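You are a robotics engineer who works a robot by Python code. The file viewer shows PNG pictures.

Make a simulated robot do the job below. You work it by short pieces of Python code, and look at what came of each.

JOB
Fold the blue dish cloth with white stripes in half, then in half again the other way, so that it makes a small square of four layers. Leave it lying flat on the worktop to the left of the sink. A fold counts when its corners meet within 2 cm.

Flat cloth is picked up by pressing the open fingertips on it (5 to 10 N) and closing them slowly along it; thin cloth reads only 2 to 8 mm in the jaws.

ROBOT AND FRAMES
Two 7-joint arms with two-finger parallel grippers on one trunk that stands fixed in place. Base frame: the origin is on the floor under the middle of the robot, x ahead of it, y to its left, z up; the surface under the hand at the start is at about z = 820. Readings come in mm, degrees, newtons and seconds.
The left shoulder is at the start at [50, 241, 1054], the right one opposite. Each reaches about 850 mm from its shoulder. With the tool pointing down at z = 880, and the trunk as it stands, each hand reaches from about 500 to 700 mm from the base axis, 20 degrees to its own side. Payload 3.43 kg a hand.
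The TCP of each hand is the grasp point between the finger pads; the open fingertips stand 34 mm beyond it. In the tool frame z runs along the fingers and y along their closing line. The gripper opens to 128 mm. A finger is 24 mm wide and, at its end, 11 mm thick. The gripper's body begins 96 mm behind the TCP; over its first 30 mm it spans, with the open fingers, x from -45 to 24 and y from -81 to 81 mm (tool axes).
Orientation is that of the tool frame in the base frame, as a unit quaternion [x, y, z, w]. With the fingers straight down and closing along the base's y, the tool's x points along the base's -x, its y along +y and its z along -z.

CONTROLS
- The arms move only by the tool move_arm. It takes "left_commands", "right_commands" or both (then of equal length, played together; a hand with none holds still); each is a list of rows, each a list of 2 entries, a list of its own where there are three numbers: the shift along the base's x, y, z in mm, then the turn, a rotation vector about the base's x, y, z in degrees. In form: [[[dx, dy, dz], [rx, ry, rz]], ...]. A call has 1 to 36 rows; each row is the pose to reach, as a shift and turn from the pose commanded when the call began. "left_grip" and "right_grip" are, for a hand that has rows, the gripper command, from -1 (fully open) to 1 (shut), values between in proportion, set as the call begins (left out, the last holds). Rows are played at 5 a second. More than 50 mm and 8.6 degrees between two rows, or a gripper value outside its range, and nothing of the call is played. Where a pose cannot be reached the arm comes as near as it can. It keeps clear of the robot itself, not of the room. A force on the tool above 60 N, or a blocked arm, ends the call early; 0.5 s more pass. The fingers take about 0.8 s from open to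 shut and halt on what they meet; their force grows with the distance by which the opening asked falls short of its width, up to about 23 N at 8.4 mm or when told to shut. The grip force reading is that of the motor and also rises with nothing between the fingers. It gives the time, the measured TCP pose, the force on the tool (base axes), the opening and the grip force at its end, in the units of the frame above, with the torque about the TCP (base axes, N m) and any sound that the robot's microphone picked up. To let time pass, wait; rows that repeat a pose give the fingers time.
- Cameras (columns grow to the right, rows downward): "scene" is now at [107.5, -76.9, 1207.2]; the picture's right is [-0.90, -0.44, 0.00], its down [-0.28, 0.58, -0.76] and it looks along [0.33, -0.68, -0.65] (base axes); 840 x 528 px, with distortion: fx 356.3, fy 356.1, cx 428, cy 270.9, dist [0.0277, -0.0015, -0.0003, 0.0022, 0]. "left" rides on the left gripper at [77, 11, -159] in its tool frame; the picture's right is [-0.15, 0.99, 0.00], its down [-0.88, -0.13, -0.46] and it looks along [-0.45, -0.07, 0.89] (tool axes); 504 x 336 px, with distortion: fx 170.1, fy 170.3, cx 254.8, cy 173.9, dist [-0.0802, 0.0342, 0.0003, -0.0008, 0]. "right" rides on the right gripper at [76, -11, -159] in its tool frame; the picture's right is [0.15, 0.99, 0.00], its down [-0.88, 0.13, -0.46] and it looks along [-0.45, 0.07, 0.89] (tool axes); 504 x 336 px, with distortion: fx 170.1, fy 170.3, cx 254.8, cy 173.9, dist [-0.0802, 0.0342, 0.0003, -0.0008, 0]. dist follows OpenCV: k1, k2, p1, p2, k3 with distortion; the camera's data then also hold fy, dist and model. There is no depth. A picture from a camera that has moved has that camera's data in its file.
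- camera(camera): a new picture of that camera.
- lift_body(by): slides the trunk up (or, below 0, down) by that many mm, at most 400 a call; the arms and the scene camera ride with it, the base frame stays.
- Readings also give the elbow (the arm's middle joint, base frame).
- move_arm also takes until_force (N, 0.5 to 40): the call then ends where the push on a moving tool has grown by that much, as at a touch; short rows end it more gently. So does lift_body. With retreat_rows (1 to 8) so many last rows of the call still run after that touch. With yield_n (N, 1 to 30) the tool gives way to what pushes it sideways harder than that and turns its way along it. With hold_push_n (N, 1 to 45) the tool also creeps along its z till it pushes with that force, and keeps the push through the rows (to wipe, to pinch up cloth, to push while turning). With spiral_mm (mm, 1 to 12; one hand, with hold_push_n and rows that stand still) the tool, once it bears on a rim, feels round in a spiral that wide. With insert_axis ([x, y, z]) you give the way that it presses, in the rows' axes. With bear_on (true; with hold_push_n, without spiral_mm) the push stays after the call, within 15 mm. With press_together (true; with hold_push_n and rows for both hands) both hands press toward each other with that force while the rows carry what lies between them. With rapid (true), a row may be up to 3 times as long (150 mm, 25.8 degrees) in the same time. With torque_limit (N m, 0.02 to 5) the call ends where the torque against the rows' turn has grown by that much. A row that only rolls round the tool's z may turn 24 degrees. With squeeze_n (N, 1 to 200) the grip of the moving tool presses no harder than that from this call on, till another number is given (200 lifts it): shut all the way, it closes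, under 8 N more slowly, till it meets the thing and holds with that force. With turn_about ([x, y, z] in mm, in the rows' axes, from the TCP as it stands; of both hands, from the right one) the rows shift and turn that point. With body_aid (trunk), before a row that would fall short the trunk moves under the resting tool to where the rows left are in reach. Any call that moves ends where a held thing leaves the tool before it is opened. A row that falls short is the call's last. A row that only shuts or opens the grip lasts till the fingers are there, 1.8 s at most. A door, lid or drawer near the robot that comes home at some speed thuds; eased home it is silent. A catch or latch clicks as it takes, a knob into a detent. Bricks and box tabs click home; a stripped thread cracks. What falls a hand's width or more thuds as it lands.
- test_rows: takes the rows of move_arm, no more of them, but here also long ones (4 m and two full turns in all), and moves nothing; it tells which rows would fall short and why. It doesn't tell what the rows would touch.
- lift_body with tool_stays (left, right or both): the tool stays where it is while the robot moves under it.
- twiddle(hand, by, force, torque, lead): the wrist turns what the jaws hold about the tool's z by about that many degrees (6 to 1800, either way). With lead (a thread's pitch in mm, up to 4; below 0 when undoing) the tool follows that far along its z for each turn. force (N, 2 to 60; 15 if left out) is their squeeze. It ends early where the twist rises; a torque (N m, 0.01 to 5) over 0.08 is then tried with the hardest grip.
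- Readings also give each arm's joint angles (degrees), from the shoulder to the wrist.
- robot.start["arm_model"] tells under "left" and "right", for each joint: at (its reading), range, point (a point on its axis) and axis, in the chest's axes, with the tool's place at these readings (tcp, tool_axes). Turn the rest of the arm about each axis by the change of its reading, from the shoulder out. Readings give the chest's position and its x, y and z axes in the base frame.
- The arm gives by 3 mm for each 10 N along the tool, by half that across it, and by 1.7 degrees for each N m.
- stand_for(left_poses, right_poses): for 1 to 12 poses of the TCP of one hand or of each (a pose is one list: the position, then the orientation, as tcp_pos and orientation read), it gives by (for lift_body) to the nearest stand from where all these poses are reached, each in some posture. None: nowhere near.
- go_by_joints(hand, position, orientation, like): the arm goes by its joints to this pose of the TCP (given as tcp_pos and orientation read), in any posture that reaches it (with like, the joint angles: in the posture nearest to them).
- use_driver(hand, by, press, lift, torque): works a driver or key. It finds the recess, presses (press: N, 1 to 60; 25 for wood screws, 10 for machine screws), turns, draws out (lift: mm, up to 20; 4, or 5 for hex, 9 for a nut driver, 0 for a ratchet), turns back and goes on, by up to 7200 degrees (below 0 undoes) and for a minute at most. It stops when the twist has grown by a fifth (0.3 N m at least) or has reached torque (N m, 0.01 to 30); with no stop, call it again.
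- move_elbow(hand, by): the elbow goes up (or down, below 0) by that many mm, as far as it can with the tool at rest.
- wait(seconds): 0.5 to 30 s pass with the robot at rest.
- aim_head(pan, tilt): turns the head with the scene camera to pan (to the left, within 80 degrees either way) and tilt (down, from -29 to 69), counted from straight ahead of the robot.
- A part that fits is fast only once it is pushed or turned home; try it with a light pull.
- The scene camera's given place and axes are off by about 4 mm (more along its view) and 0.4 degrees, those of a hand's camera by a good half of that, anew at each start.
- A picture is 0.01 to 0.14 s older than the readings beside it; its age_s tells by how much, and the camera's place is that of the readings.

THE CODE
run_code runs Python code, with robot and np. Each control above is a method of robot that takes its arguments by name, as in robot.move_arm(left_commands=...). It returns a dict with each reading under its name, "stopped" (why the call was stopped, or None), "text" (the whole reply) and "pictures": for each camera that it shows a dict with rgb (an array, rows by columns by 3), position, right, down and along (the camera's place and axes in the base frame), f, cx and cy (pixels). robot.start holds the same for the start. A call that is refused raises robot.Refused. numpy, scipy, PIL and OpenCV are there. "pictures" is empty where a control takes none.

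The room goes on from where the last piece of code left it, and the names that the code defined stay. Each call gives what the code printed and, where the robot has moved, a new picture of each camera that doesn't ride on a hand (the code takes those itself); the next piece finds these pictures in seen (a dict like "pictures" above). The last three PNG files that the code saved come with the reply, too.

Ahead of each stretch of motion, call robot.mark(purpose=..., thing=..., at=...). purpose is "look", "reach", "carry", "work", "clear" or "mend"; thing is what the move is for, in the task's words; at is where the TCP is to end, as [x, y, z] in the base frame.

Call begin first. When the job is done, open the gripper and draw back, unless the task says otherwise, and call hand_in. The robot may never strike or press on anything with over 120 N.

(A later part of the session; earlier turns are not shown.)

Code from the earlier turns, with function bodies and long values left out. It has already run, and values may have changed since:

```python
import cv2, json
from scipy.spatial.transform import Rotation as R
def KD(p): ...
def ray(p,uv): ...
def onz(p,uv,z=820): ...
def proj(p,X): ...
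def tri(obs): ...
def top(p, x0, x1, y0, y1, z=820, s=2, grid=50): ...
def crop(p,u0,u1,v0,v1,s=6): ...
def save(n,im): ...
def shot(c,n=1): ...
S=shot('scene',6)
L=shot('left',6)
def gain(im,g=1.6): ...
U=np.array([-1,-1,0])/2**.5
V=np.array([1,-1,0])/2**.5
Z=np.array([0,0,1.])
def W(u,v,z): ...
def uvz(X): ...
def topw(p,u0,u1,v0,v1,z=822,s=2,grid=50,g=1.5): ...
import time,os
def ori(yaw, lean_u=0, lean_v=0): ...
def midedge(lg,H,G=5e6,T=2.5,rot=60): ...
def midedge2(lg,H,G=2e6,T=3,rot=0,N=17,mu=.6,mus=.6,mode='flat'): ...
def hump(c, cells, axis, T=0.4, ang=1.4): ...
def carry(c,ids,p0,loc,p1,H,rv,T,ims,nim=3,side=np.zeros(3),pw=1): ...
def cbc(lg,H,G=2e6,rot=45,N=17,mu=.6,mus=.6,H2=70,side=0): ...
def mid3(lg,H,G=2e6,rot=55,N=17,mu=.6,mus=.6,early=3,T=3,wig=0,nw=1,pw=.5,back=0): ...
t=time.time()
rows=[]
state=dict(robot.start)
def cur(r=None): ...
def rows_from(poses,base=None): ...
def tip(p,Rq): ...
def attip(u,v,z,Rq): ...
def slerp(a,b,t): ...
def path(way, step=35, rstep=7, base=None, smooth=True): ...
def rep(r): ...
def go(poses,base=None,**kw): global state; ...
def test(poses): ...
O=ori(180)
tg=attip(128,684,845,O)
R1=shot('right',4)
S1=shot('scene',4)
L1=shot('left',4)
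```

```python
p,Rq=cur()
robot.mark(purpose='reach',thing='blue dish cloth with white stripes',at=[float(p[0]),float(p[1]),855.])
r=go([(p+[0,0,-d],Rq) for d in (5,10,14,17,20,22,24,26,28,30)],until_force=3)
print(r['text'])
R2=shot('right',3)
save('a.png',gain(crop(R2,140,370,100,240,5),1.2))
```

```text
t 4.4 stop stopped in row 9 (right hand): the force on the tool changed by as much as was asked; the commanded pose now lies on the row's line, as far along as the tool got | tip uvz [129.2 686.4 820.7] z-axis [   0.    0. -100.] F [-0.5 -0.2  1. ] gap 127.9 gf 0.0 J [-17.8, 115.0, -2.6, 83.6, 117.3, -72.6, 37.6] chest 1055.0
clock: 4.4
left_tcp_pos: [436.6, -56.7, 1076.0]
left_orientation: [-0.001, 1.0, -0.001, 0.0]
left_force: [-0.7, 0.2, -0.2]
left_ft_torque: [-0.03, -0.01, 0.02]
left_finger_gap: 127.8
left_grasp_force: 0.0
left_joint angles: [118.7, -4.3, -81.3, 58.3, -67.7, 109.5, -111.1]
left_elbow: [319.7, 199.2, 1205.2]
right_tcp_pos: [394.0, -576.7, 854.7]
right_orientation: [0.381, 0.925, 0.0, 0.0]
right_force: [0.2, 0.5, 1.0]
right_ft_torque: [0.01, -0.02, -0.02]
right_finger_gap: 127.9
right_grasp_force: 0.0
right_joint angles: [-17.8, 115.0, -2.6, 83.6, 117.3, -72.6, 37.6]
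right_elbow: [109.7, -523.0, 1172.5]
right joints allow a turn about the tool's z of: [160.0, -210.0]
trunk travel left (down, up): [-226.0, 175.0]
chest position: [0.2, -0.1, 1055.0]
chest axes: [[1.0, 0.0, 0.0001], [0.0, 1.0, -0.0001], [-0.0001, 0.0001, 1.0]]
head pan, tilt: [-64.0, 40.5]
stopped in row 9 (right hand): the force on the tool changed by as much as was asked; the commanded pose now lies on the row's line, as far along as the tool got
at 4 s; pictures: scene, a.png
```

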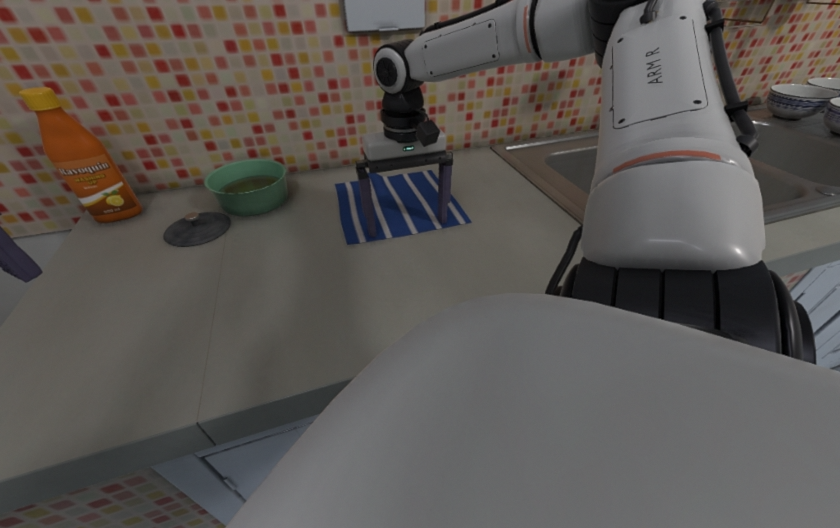

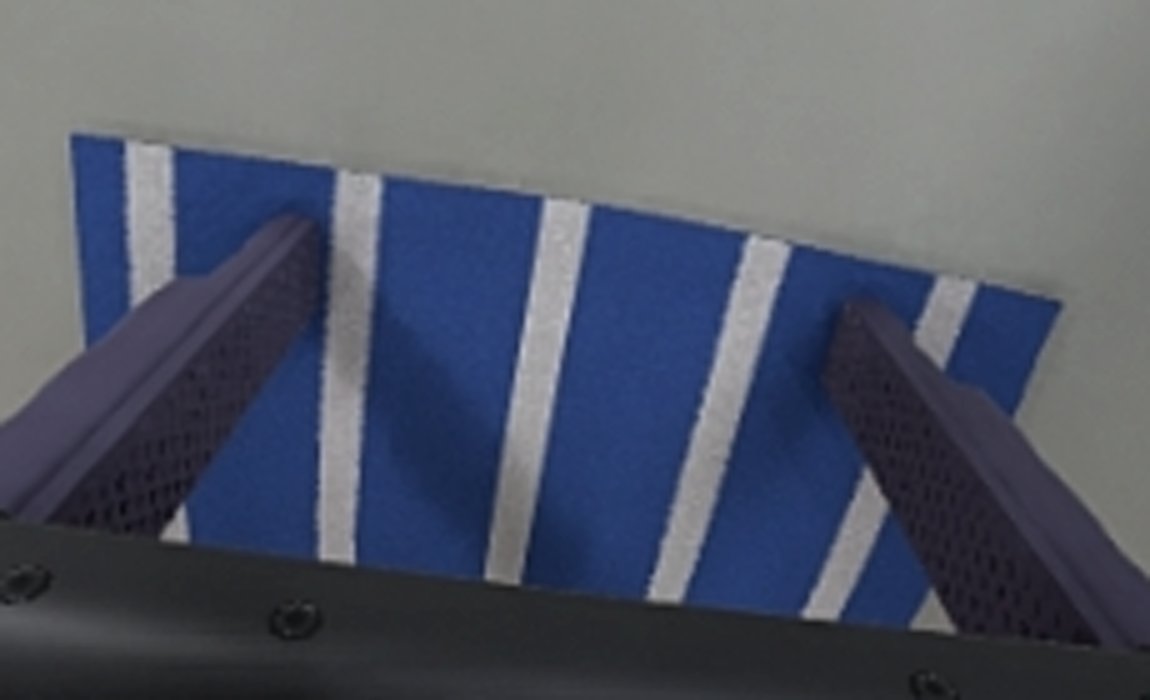

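```python
p,Rq=cur()
robot.mark(purpose='work',thing='blue dish cloth with white stripes',at=[float(a) for a in p-135*V])
ss=[0,0,0,3,10,22,37,53,69,85,101,115,126,132,135]
r=go([(p-s*V,Rq) for s in ss],hold_push_n=5)
R3=shot('right',3);S3=shot('scene',4);L3=shot('left',4)
save('a.png',gain(crop(R3,140,370,100,240,5),1.2))
save('c.png',np.hstack([topw(p,-40,300,490,830,z=821,s=1.8) for p in (S3,L3,R3)]))
```

```text
t 7.8 stop None | tip uvz [128.9 551.  821.3] z-axis [  -0.    0. -100.] F [-0.1  1.1  5.3] gap 127.9 gf 0.1 J [14.6, 123.6, -31.8, 118.5, 114.2, -63.7, 53.9] chest 1055.1
at 8 s; pictures: scene, a.png, c.png
```

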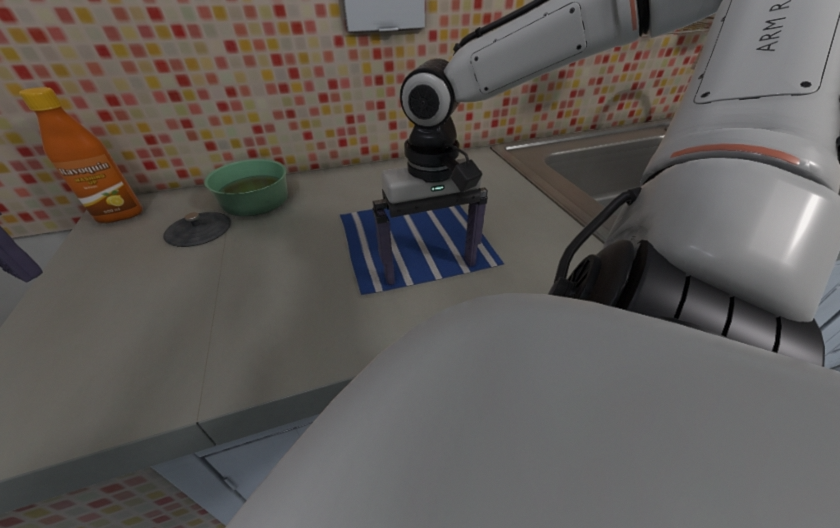

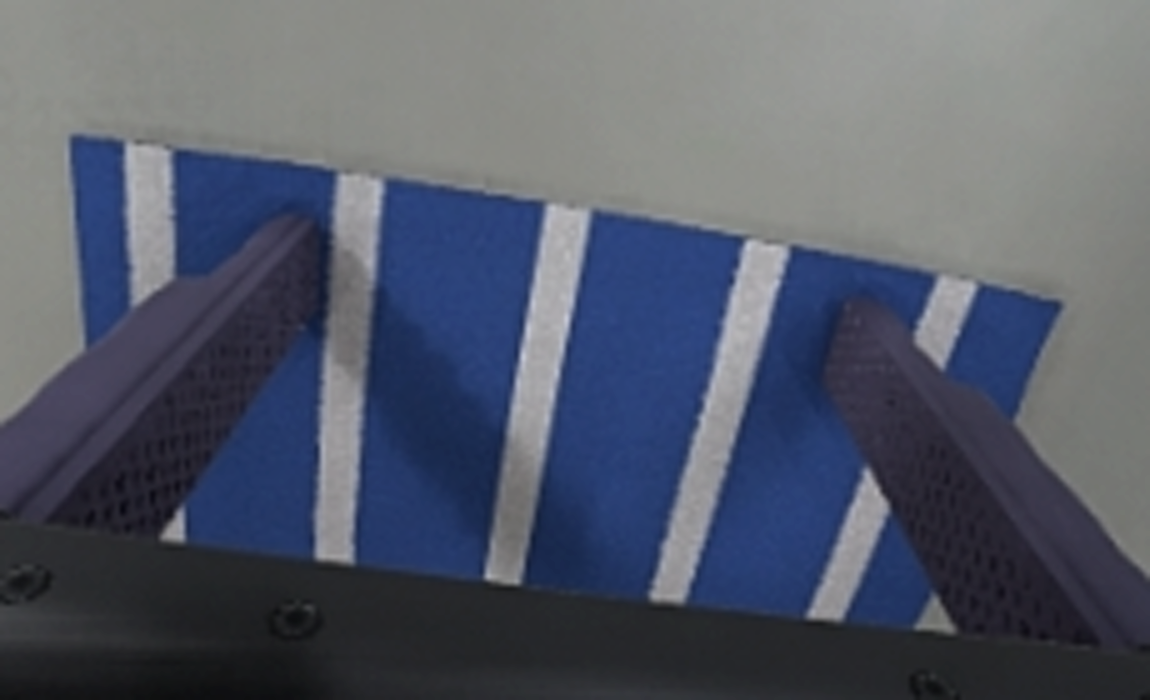

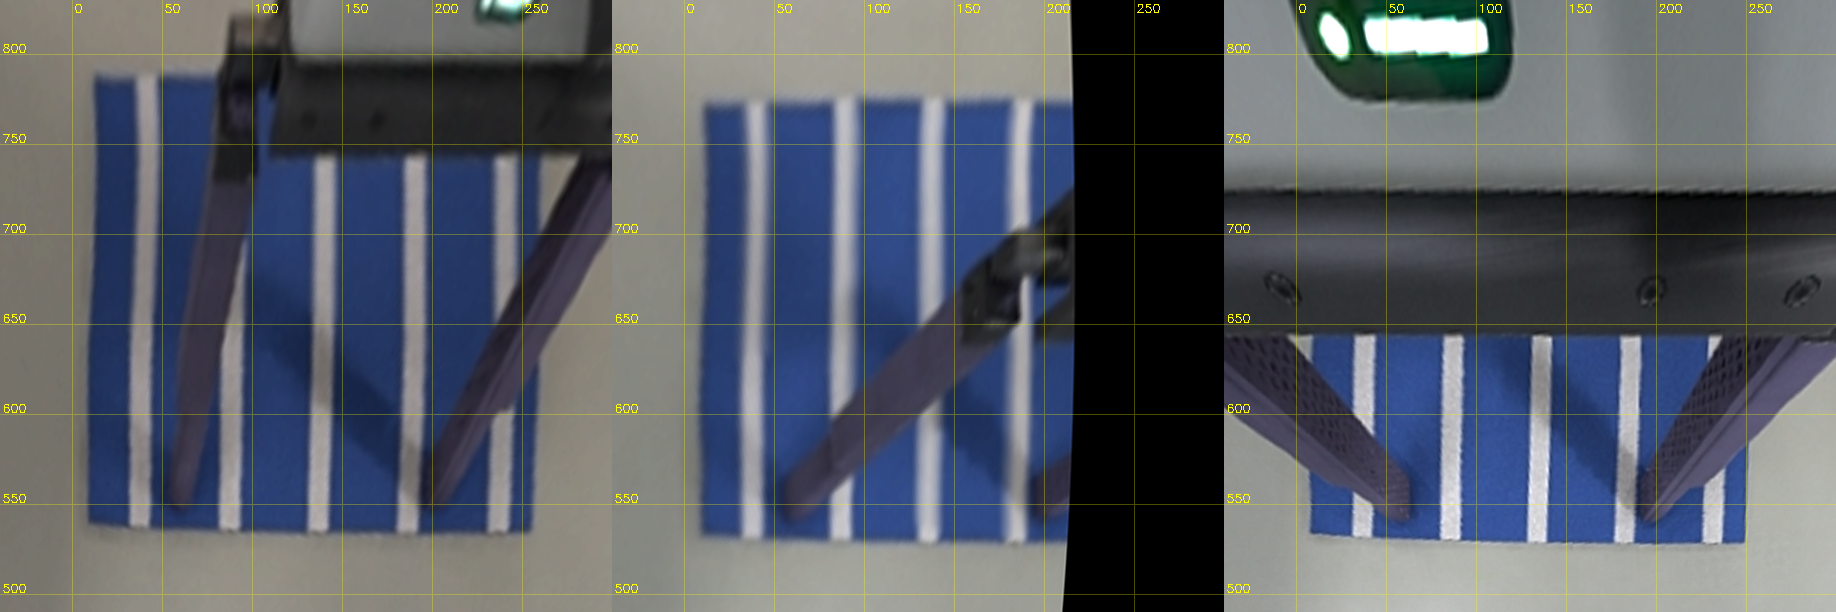

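```python
def front(p,u0,u1,z0,z1,v,s=8,g=1.8):
    us=np.arange(u0,u1,1/s); zs=np.arange(z1,z0,-1/s)
    A,B=np.meshgrid(us,zs)
    uv=proj(p,A.ravel()[:,None]*U+v*V+B.ravel()[:,None]*Z).astype(np.float32)
    im=gain(cv2.remap(p['rgb'],uv[:,0].reshape(A.shape),uv[:,1].reshape(A.shape),cv2.INTER_CUBIC),g)
    for x in range(int(np.ceil(u0/10)*10),int(u1),10):
        c=int((x-u0)*s);cv2.line(im,(c,0),(c,10),(255,255,0),1);cv2.putText(im,str(x),(c+2,22),0,.4,(255,255,0),1)
    for y in range(int(np.ceil(z0/10)*10),int(z1),10):
        c=int((z1-y)*s);cv2.line(im,(0,c),(10,c),(255,255,0),1);cv2.putText(im,str(y),(12,c),0,.4,(255,255,0),1)
    return im
save('a.png',np.vstack([front(L,20,200,800,850,904),front(S1,20,200,800,850,924),front(S,20,200,800,850,924)]))
```

```text
at 8 s; pictures: a.png
```

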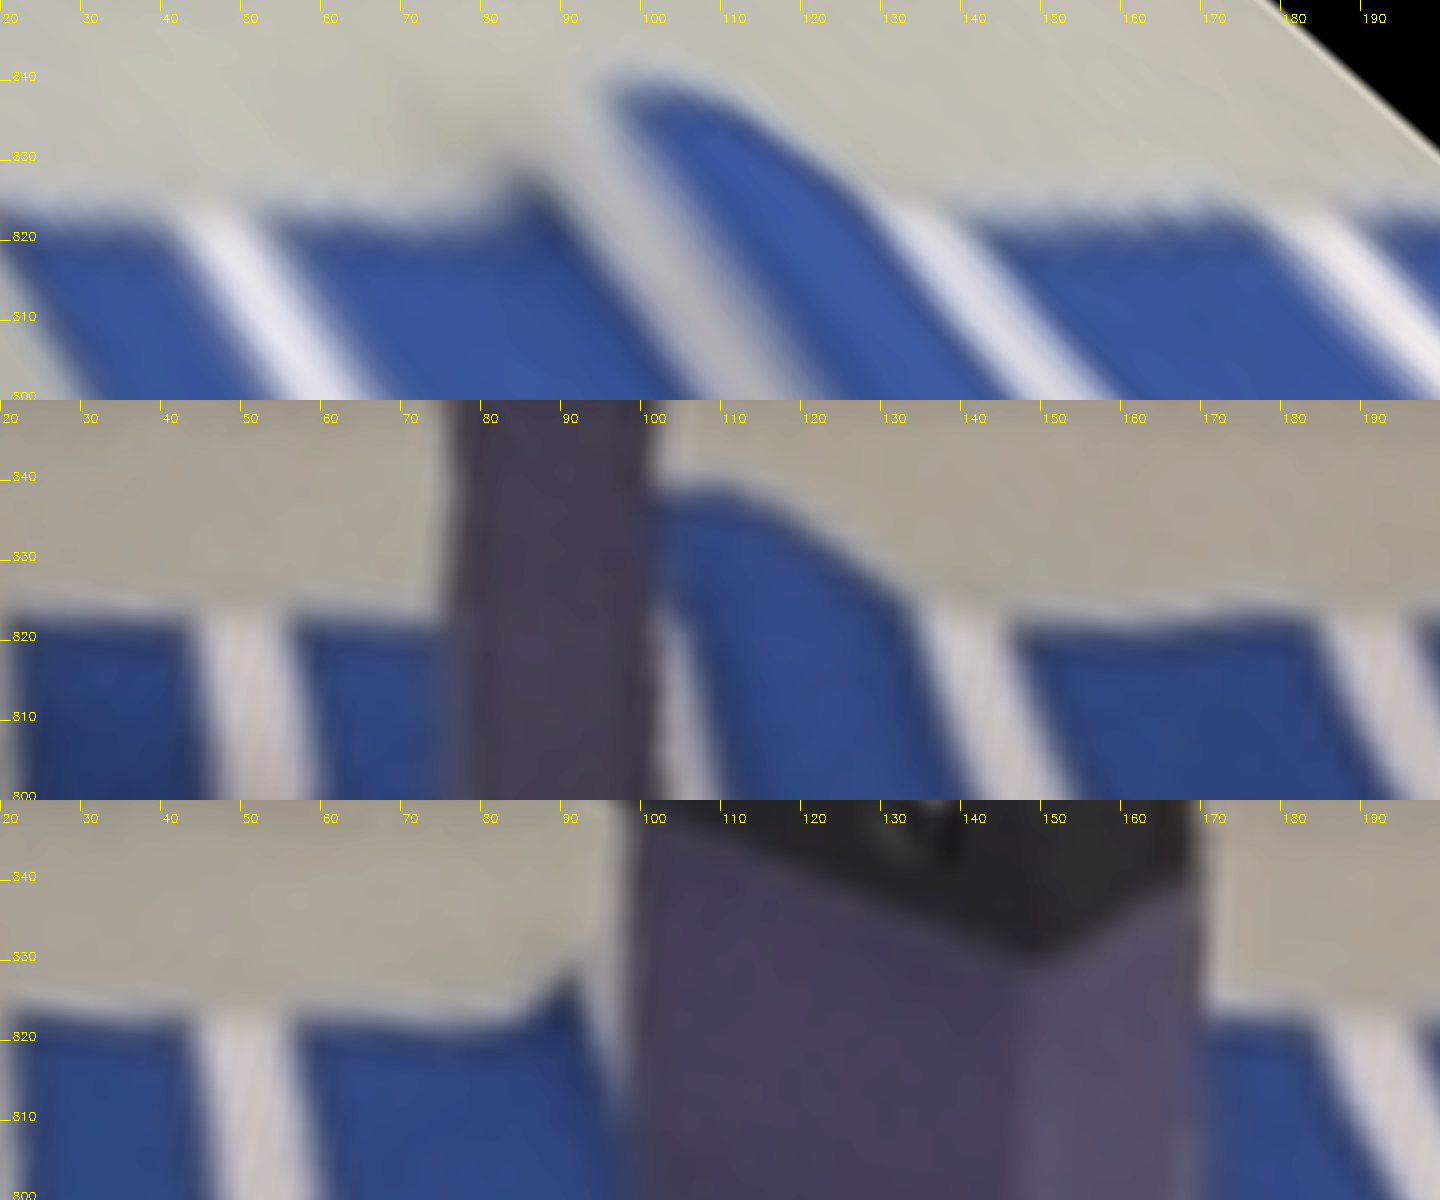

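```python
def centre(lg,G=3e6,N=9,mu=.35,mus=.5,k=1,top=125,lean=50,T=2,run=150,th=2.5):
    c=Cloth(N=N,lg=lg,G=G,mu=mu,mus=mus,th=th);h=c.h;m=N//2;ims=[]
    c.x+=np.random.RandomState(0).randn(*c.x.shape)*[.2,.2,0]
    D=lambda:ims.append(c.draw(30,-40,W=250,sc=.62,c=(121,121,40)))
    ids=np.array([c.idx(m+i,m) for i in range(-k,k+1)]);p0=np.array([m*h,m*h,0]);I=np.arange(-k,k+1)
    def shp(t):
        a=t*np.arccos(1.5/(k*h));return np.stack([I*h*np.cos(a),0*I,(k-abs(I))*h*np.sin(a)],1)
    c.move(ids,lambda t:p0+shp(t),1);loc=shp(1);D()
    H=top-k*h
    c.move(ids,lambda t:p0+loc+[0,0,H*(1-np.cos(np.pi*t))/2],1.2);D()
    def f(t):
        s=(1-np.cos(np.pi*t))/2
        return p0+[run*s,0,H+(5-H)*s**1.3]+R.from_euler('y',lean*s,degrees=True).apply(loc)
    c.move(ids,lambda t:f(t/2),T/2);D();c.move(ids,lambda t:f(.5+t/2),T/2);D()
    c.move(None,None,.6);X=c.x.reshape(-1,3).mean(0);ims.append(c.draw(W=250,sc=.68,c=X))
    return c,np.hstack(ims)
t=time.time();rows=[]
for kw in [dict(lg=5),dict(lg=10),dict(lg=15),dict(lg=22),dict(lg=5,k=2),dict(lg=10,k=2),dict(lg=15,k=2),dict(lg=10,G=1e6)]:
    c,im=centre(**kw);rows.append(im);print(kw,c.corners().round().tolist(),time.time()-t)
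save('a.png',np.vstack(rows))
```

```text
{'lg': 5} [[141.0, 55.0, 0.0], [251.0, 43.0, 0.0], [226.0, 226.0, 0.0], [165.0, 223.0, 0.0]] 5.503054857254028
{'lg': 10} [[142.0, 55.0, 0.0], [252.0, 40.0, 0.0], [252.0, 220.0, 0.0], [152.0, 207.0, 0.0]] 10.708251476287842
{'lg': 15} [[168.0, 48.0, 0.0], [240.0, 49.0, 0.0], [201.0, 228.0, 0.0], [152.0, 185.0, 0.0]] 17.03196930885315
{'lg': 22} [[173.0, 14.0, 0.0], [229.0, 21.0, 0.0], [229.0, 222.0, 0.0], [173.0, 229.0, 0.0]] 23.165886163711548
{'lg': 5, 'k': 2} [[187.0, 41.0, 0.0], [238.0, 40.0, 0.0], [229.0, 197.0, 0.0], [172.0, 188.0, 0.0]] 30.173861026763916
{'lg': 10, 'k': 2} [[189.0, 43.0, 0.0], [240.0, 42.0, 0.0], [231.0, 199.0, 0.0], [174.0, 189.0, 0.0]] 36.42257118225098
{'lg': 15, 'k': 2} [[199.0, 24.0, 0.0], [242.0, 45.0, 0.0], [232.0, 195.0, 0.0], [173.0, 201.0, 0.0]] 42.95071530342102
{'lg': 10, 'G': 1000000.0} [[130.0, 61.0, 0.0], [229.0, 37.0, 0.0], [227.0, 206.0, 2.0], [129.0, 194.0, 0.0]] 48.82454824447632
at 8 s; pictures: a.png
```

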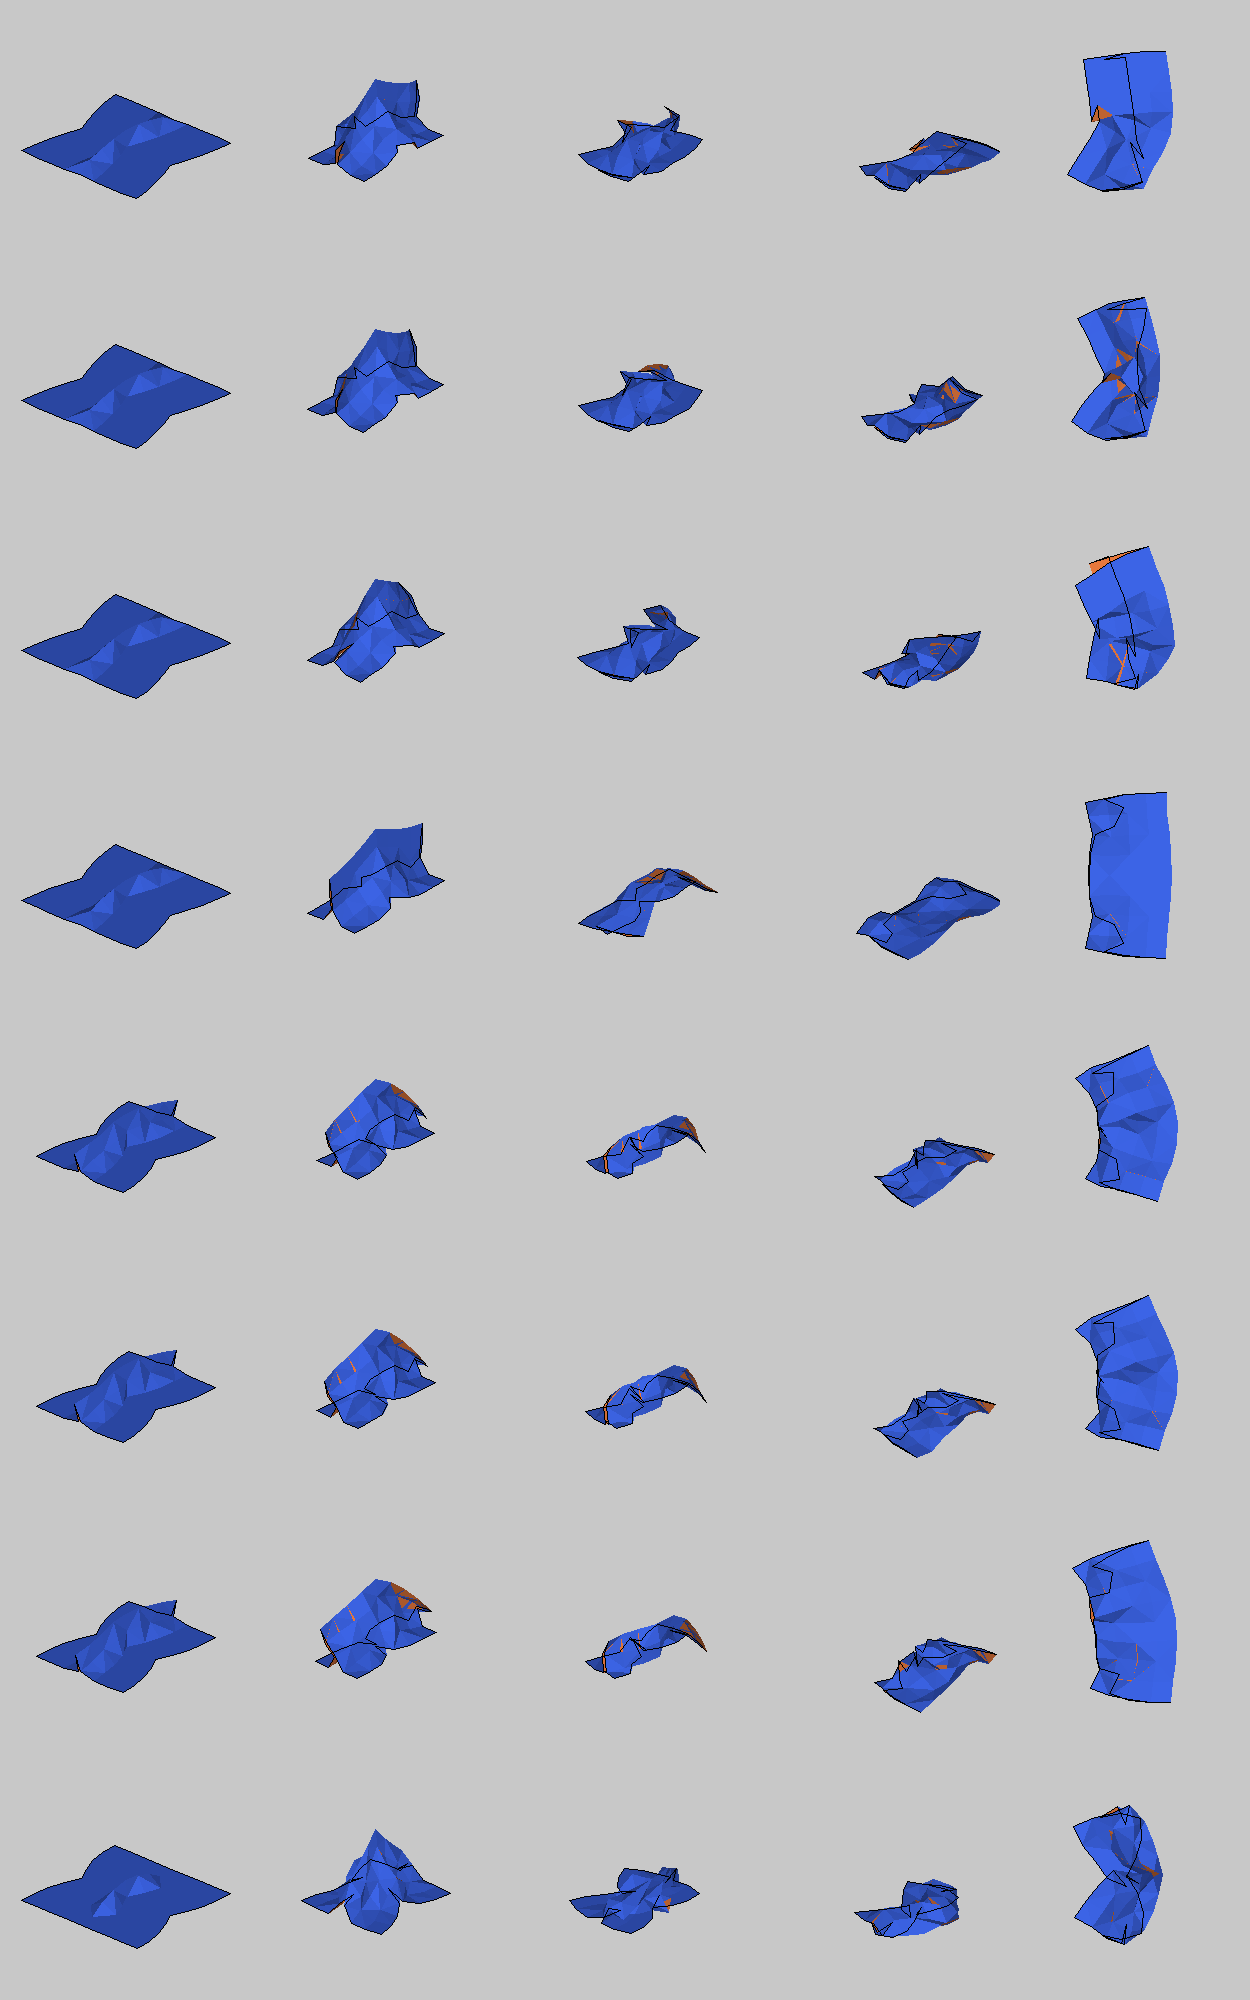

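```python
def mid4(lg,H,mode,G=3e6,rot=55,N=9,mu=.35,mus=.5,early=1.5,T=3,pw=.7,zend=8):
    c=Cloth(N=N,lg=lg,G=G,mu=mu,mus=mus);h=c.h;m=N//2;ims=[]
    if mode=='hump':
        ids,p0,loc,w=hump(c,[[c.idx(i,m)] for i in (0,1,2)],np.array([1.,0,0]),ang=1.5);p1=np.array([c.L-2*h,p0[1],zend])
    elif mode=='pt':
        ids=np.array([c.idx(0,m)]);p0=np.array([0,m*h,0]);loc=np.zeros((1,3));p1=np.array([c.L,p0[1],zend])
    elif mode=='pt1':
        ids=np.array([c.idx(1,m)]);p0=np.array([h,m*h,0]);loc=np.zeros((1,3));p1=np.array([c.L-h,p0[1],zend])
    elif mode=='flat':
        ids=np.array([c.idx(0,m),c.idx(1,m)]);p0=np.array([h,m*h,0]);l=np.array([[-h,0,0],[0,0,0]])
        c.move(ids,lambda t:p0+R.from_euler('y',90*t,degrees=True).apply(l),.4);loc=np.array([[0,0,h],[0,0,0]]);p1=np.array([c.L-h,p0[1],zend])
    def f(t):
        s=(1-np.cos(np.pi*t))/2
        p=p0+(p1-p0)*s+np.array([0,0,H*max(0,np.sin(np.pi*t))**pw]);return p+R.from_euler('y',rot*min(1,t*early),degrees=True).apply(loc)
    for k in range(4):
        c.move(ids,lambda t:f((k+t)/4),T/4);ims.append(c.draw(35,-30,W=220,sc=.6))
    c.move(None,None,.6);ims.append(c.draw(W=220,sc=.6))
    return c,np.hstack(ims)
t=time.time();rows=[]
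for kw in [dict(lg=lg,H=H,mode=mode) for mode,H in (('hump',30),('hump',65),('flat',60),('pt',70),('pt1',70)) for lg in (10,20)]:
    c,im=mid4(**kw);rows.append(im);print(kw,c.corners().round().tolist(),round(time.time()-t))
save('a.png',np.vstack(rows))
```

```text
{'lg': 10, 'H': 30, 'mode': 'hump'} [[154.0, 0.0, 5.0], [275.0, -0.0, 0.0], [275.0, 243.0, 0.0], [154.0, 243.0, 5.0]] 4
{'lg': 20, 'H': 30, 'mode': 'hump'} [[174.0, 0.0, 5.0], [235.0, 0.0, 0.0], [235.0, 243.0, 0.0], [174.0, 243.0, 5.0]] 8
{'lg': 10, 'H': 65, 'mode': 'hump'} [[169.0, 0.0, 5.0], [230.0, -0.0, 0.0], [230.0, 243.0, 0.0], [169.0, 243.0, 5.0]] 12
{'lg': 20, 'H': 65, 'mode': 'hump'} [[123.0, 27.0, 0.0], [229.0, -0.0, 0.0], [229.0, 243.0, 0.0], [123.0, 216.0, 0.0]] 15
{'lg': 10, 'H': 60, 'mode': 'flat'} [[160.0, 88.0, 2.0], [248.0, 0.0, 0.0], [248.0, 243.0, 0.0], [160.0, 155.0, 2.0]] 19
{'lg': 20, 'H': 60, 'mode': 'flat'} [[252.0, 0.0, 2.0], [252.0, 0.0, 0.0], [252.0, 243.0, 0.0], [252.0, 243.0, 2.0]] 22
{'lg': 10, 'H': 70, 'mode': 'pt'} [[215.0, -0.0, 2.0], [275.0, -0.0, 0.0], [275.0, 243.0, 0.0], [215.0, 243.0, 2.0]] 26
{'lg': 20, 'H': 70, 'mode': 'pt'} [[224.0, -0.0, 2.0], [260.0, 0.0, 0.0], [260.0, 243.0, 0.0], [224.0, 243.0, 2.0]] 28
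{'lg': 10, 'H': 70, 'mode': 'pt1'} [[143.0, 18.0, 4.0], [246.0, -0.0, 0.0], [246.0, 243.0, 0.0], [143.0, 225.0, 4.0]] 32
{'lg': 20, 'H': 70, 'mode': 'pt1'} [[189.0, -0.0, 5.0], [249.0, 0.0, 0.0], [249.0, 243.0, 0.0], [189.0, 243.0, 5.0]] 35
at 8 s; pictures: none, as the robot has not moved
```

View /workdir/runs/start0/a.png

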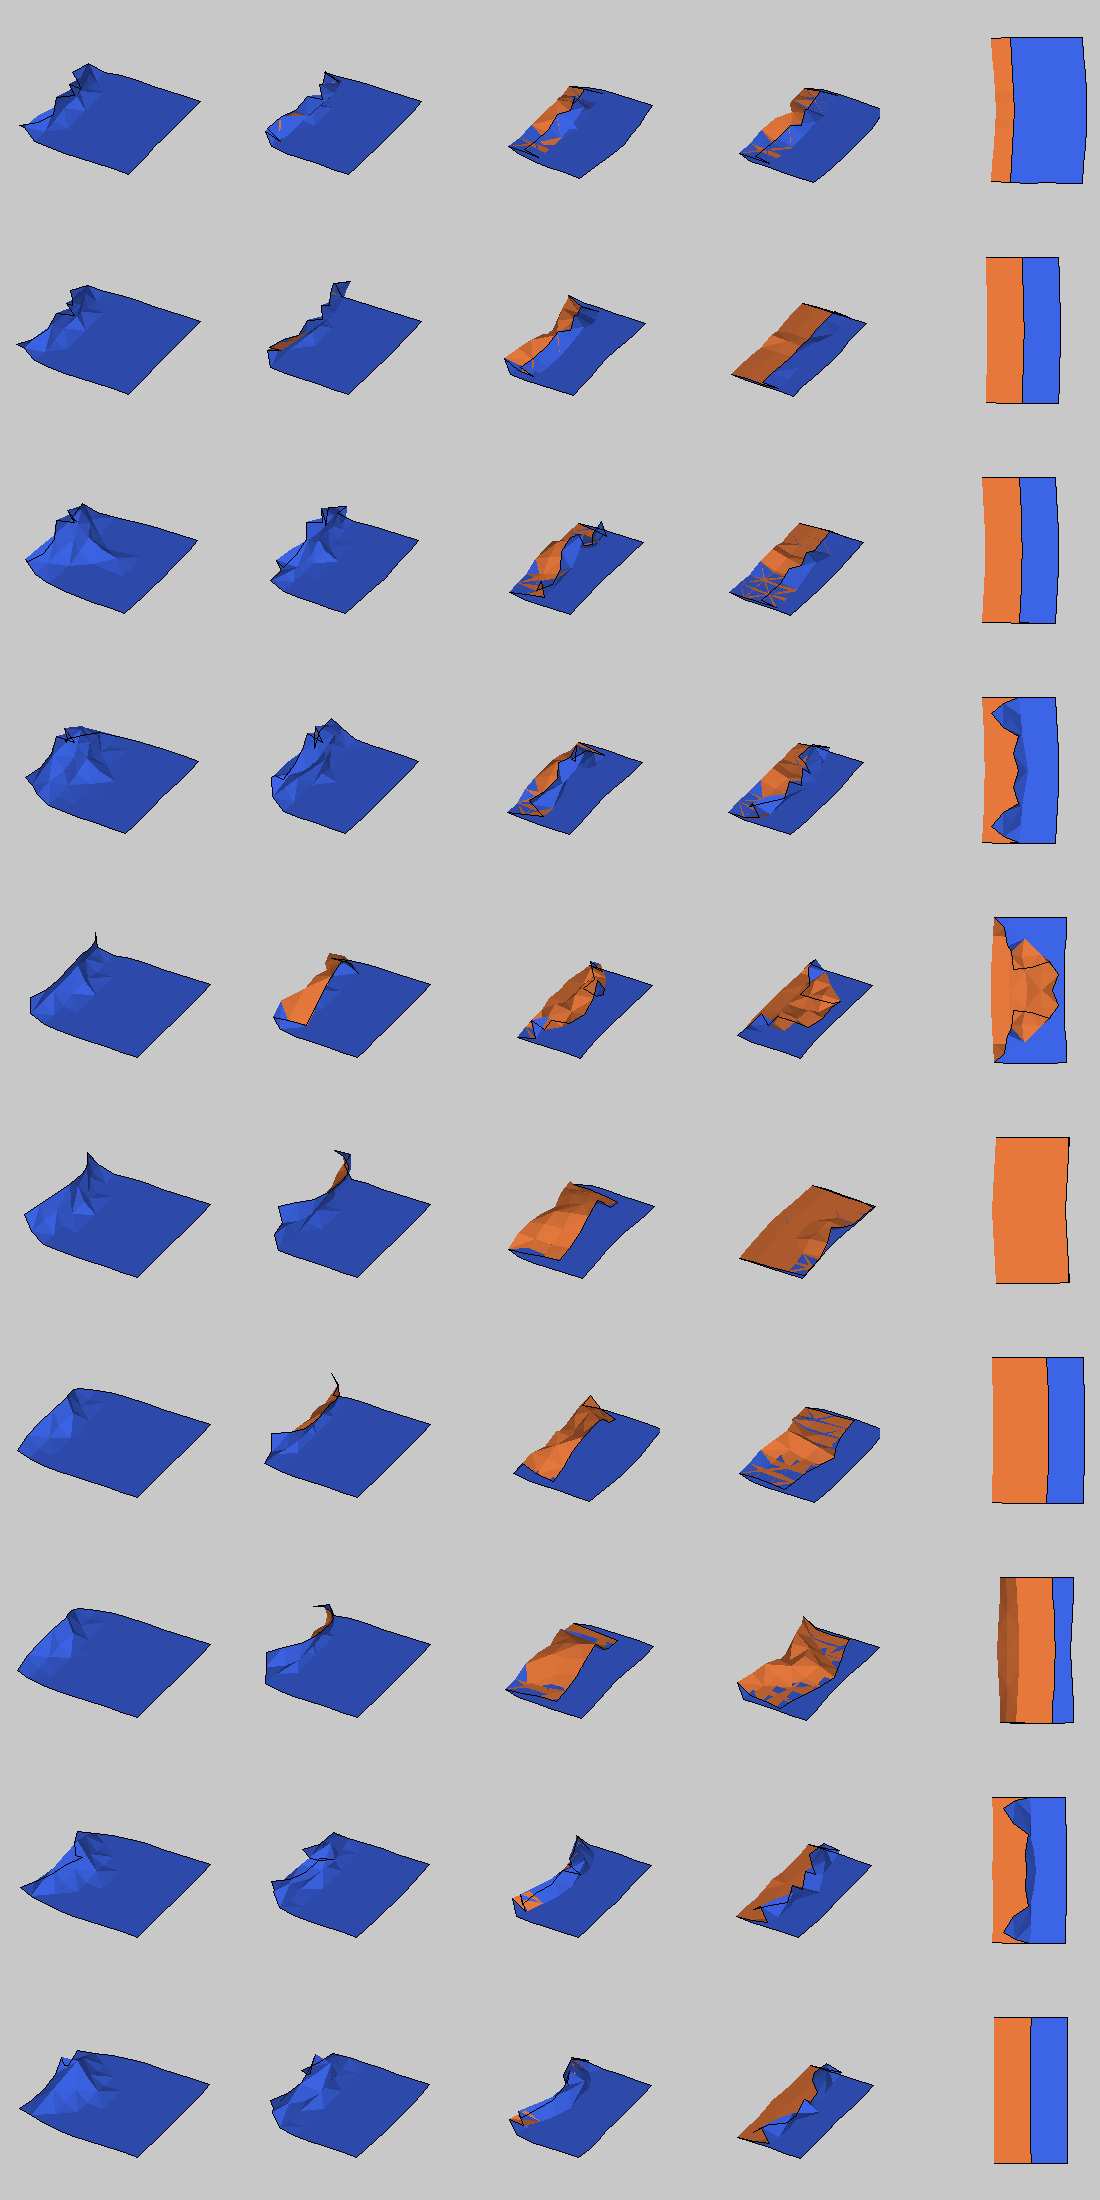

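```python
def G(g): return float(1-2*g/128)
tg=attip(23,652.5,830,O)
robot.mark(purpose='reach',thing='blue dish cloth with white stripes',at=[float(a) for a in tg[0]])
p,Rq=cur()
r=go([(p+[0,0,8],O),(p+[0,0,20],O)])
r=go(path([attip(75,603,850,O),attip(30,646,842,O),tg],step=32),right_grip=G(44))
R4=shot('right',3);S4=shot('scene',4);L4=shot('left',4)
save('a.png',gain(crop(R4,140,370,100,240,5),1.2))
save('c.png',np.hstack([topw(p,-40,300,490,830,z=821,s=1.8) for p in (S4,L4,R4)]))
```

```text
t 8.7 stop None | tip uvz [128.4 550.9 839.1] z-axis [   1.   -0. -100.] F [-0.4  0.3  0.7] gap 127.9 gf 0.1 J [15.4, 124.8, -30.0, 117.6, 116.3, -66.7, 53.4] chest 1055.1
t 10.9 stop None | tip uvz [ 24.4 653.1 829. ] z-axis [  -1.   -0. -100.] F [-0.2  0.6 -0.6] gap 43.8 gf 0.1 J [-31.0, 125.0, 10.9, 89.2, 122.6, -68.3, 50.8] chest 1055.0
at 11 s; pictures: scene, a.png, c.png
```

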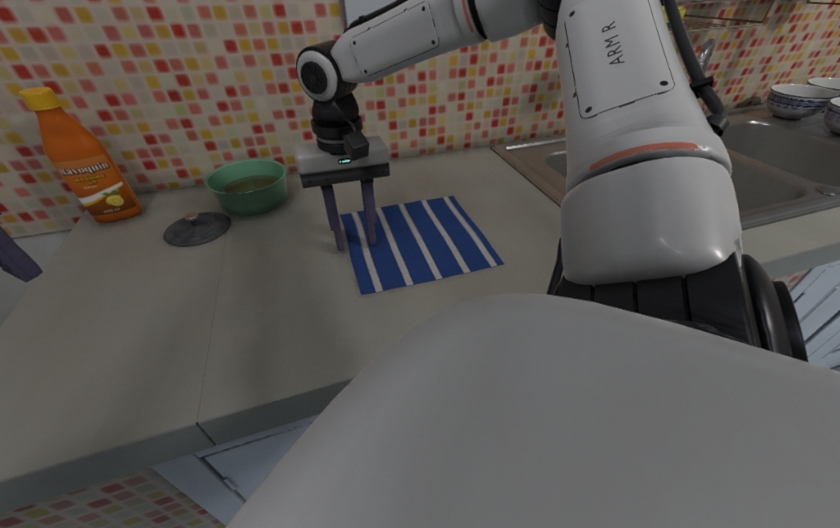

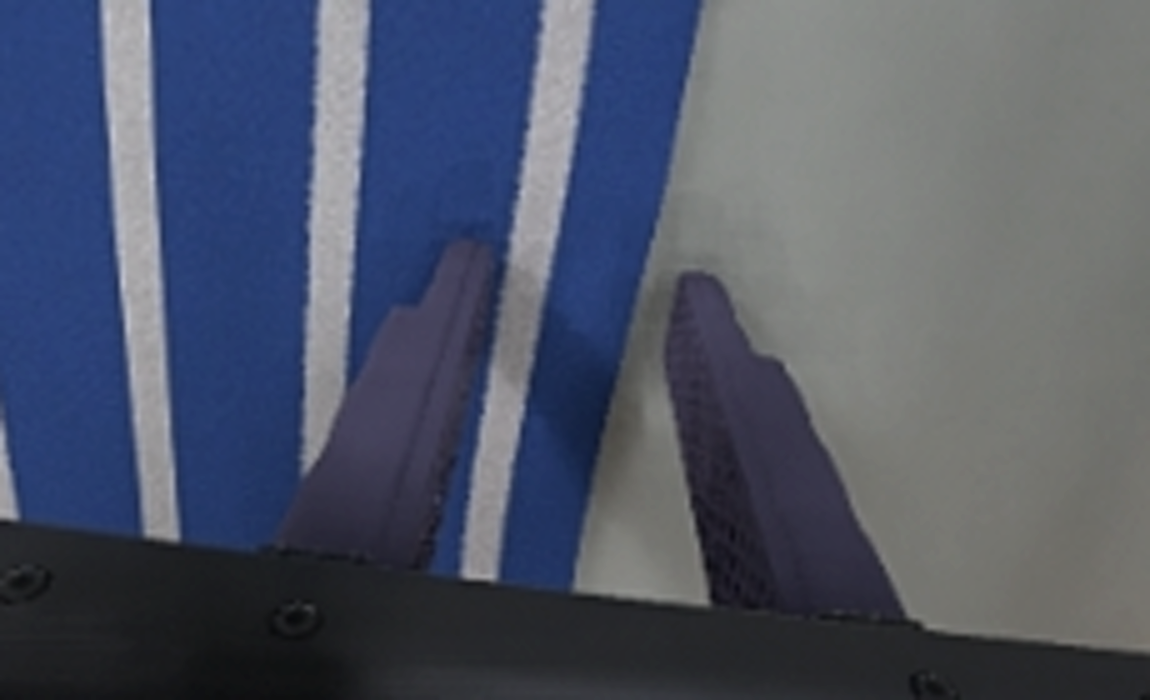

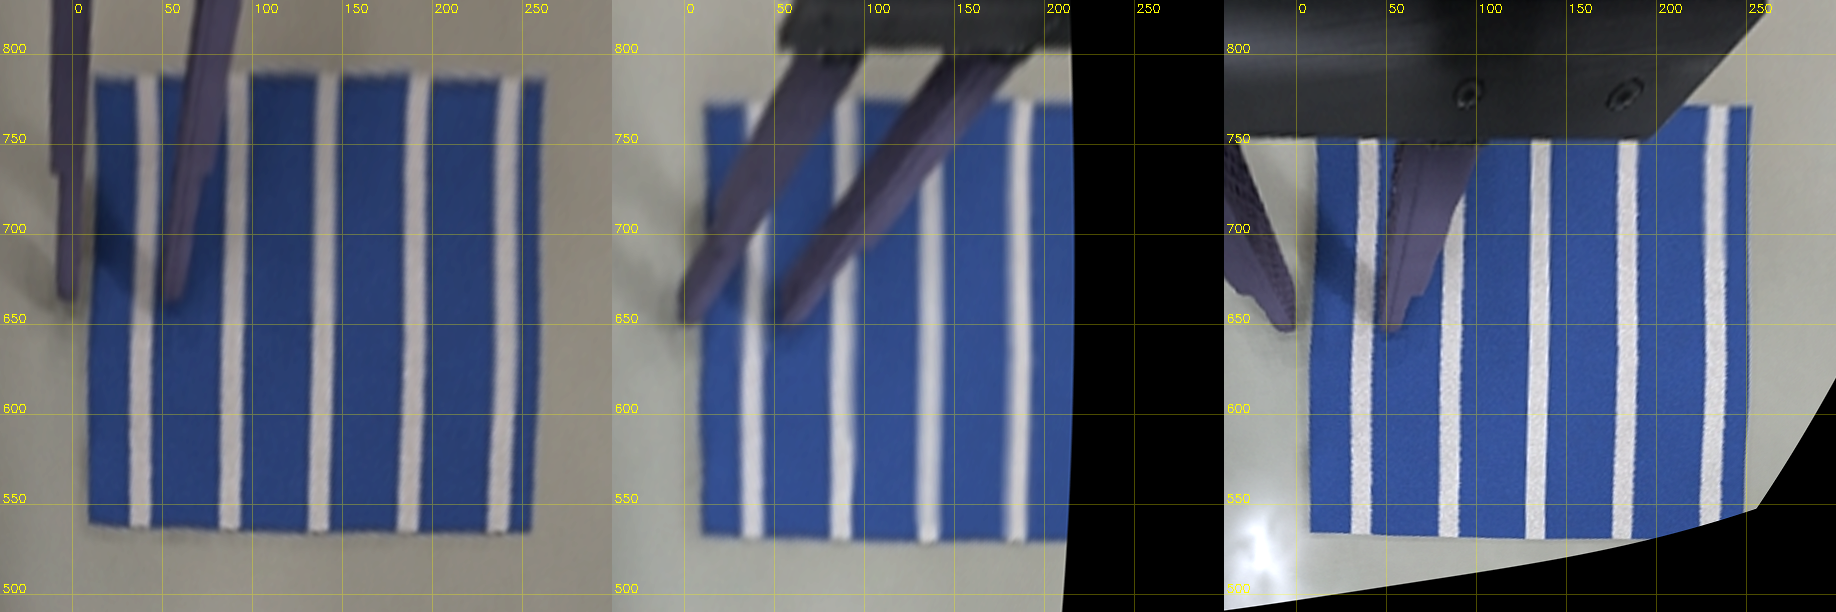

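```python
p,Rq=cur()
robot.mark(purpose='reach',thing='blue dish cloth with white stripes',at=[float(p[0]),float(p[1]),854.5])
r=go([(p+[0,0,-d],O) for d in (4,7)]+[(p+[0,0,-7],O)]*3,hold_push_n=7)
def still(n): 
    return [[[0.,0.,0.],[0.,0.,0.]]]*n
def hold(n=2,**kw):
    global state
    r=robot.move_arm(right_commands=still(n),**kw);state=r;rep(r);return r
ims=[]
for g in (36,28,20):
    hold(2,hold_push_n=7,right_grip=G(g)); q=shot('right',2); ims.append(gain(crop(q,200,320,110,220,5),1.3))
save('a.png',np.hstack(ims))
S5=shot('scene',4);save('b.png',gain(crop(S5,310,520,180,310,5),1.6))
```

```text
t 12.1 stop None | tip uvz [ 23.5 652.6 821. ] z-axis [   1.    0. -100.] F [ 0.9 -0.6  6.1] gap 44.4 gf 0.3 J [-32.7, 125.6, 11.1, 89.2, 122.1, -67.3, 51.4] chest 1054.9
t 13.6 stop None | tip uvz [ 23.7 653.9 821.4] z-axis [   1.    0. -100.] F [-0.8 -0.7  5. ] gap 35.6 gf 0.1 J [-32.8, 125.4, 11.3, 89.1, 122.2, -67.3, 51.1] chest 1054.9
t 15.2 stop None | tip uvz [ 23.7 654.  821.5] z-axis [   0.    0. -100.] F [-0.8 -0.1  7.4] gap 30.7 gf 0.1 J [-32.6, 125.3, 11.2, 89.2, 122.0, -67.2, 51.4] chest 1055.0
t 16.6 stop None | tip uvz [ 23.7 654.1 821.5] z-axis [   0.    0. -100.] F [-1.2  0.4  5.6] gap 23.3 gf 0.0 J [-32.4, 125.1, 11.2, 89.3, 121.9, -67.2, 51.2] chest 1055.0
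at 17 s; pictures: scene, a.png, b.png
```

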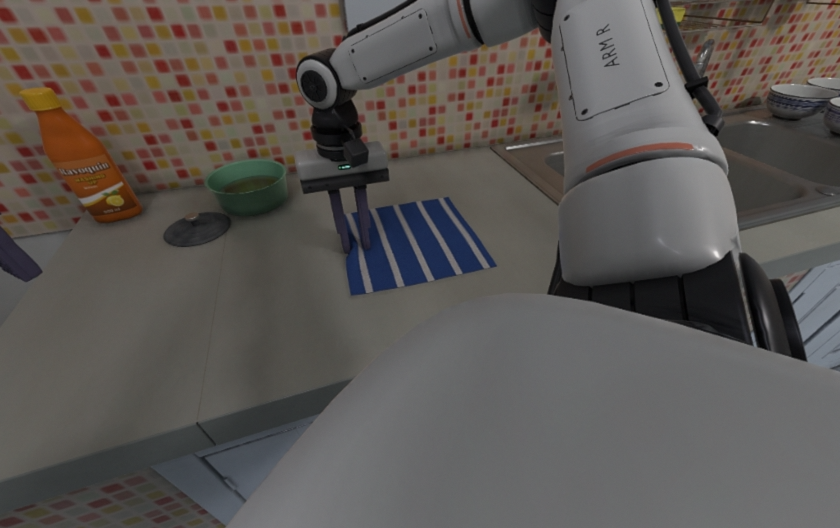

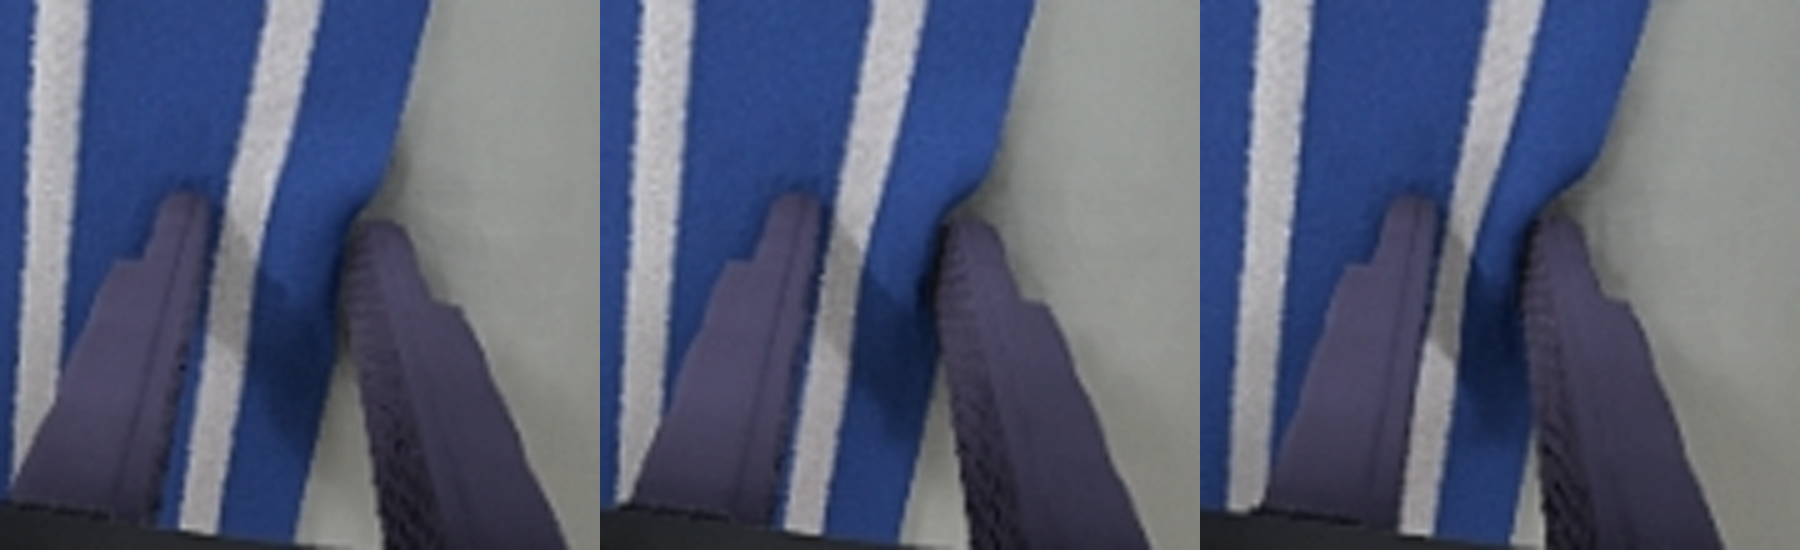

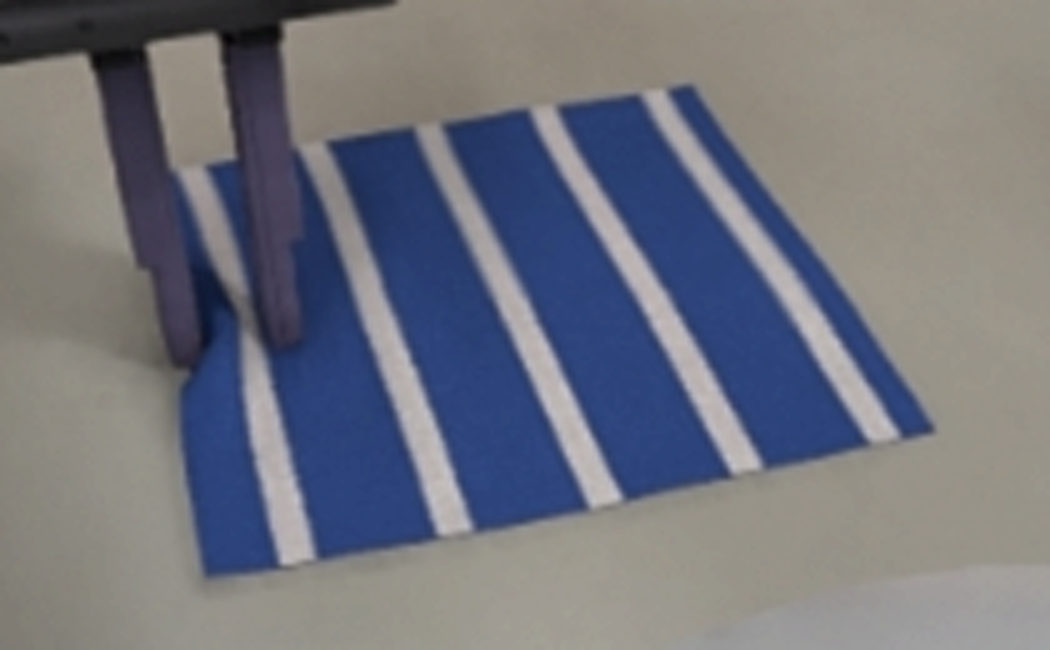

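```python
ims=[]
for g in (11,0):
    hold(3,hold_push_n=6,right_grip=G(g)); q=shot('right',3); ims.append(gain(crop(q,200,320,110,220,7),1.3))
save('a.png',np.hstack(ims))
S5=shot('scene',5);save('b.png',gain(crop(S5,310,520,180,310,6),1.6))
L5=shot('left',5);save('c.png',gain(crop(L5,0,170,60,200,7),1.5))
```

```text
t 18.1 stop None | tip uvz [ 23.6 653.  821.3] z-axis [   0.    0. -100.] F [ 0.7 -0.7  5.6] gap 10.2 gf 0.5 J [-32.4, 125.2, 11.1, 89.4, 121.9, -67.2, 51.6] chest 1055.0
t 23.7 stop None | tip uvz [ 23.5 652.9 821.3] z-axis [   0.    0. -100.] F [ 2.3 -0.8  5.1] gap 2.5 gf 4.8 J [-32.5, 125.2, 11.2, 89.4, 121.9, -67.2, 51.6] chest 1055.0
at 24 s; pictures: scene, a.png, b.png, c.png
```

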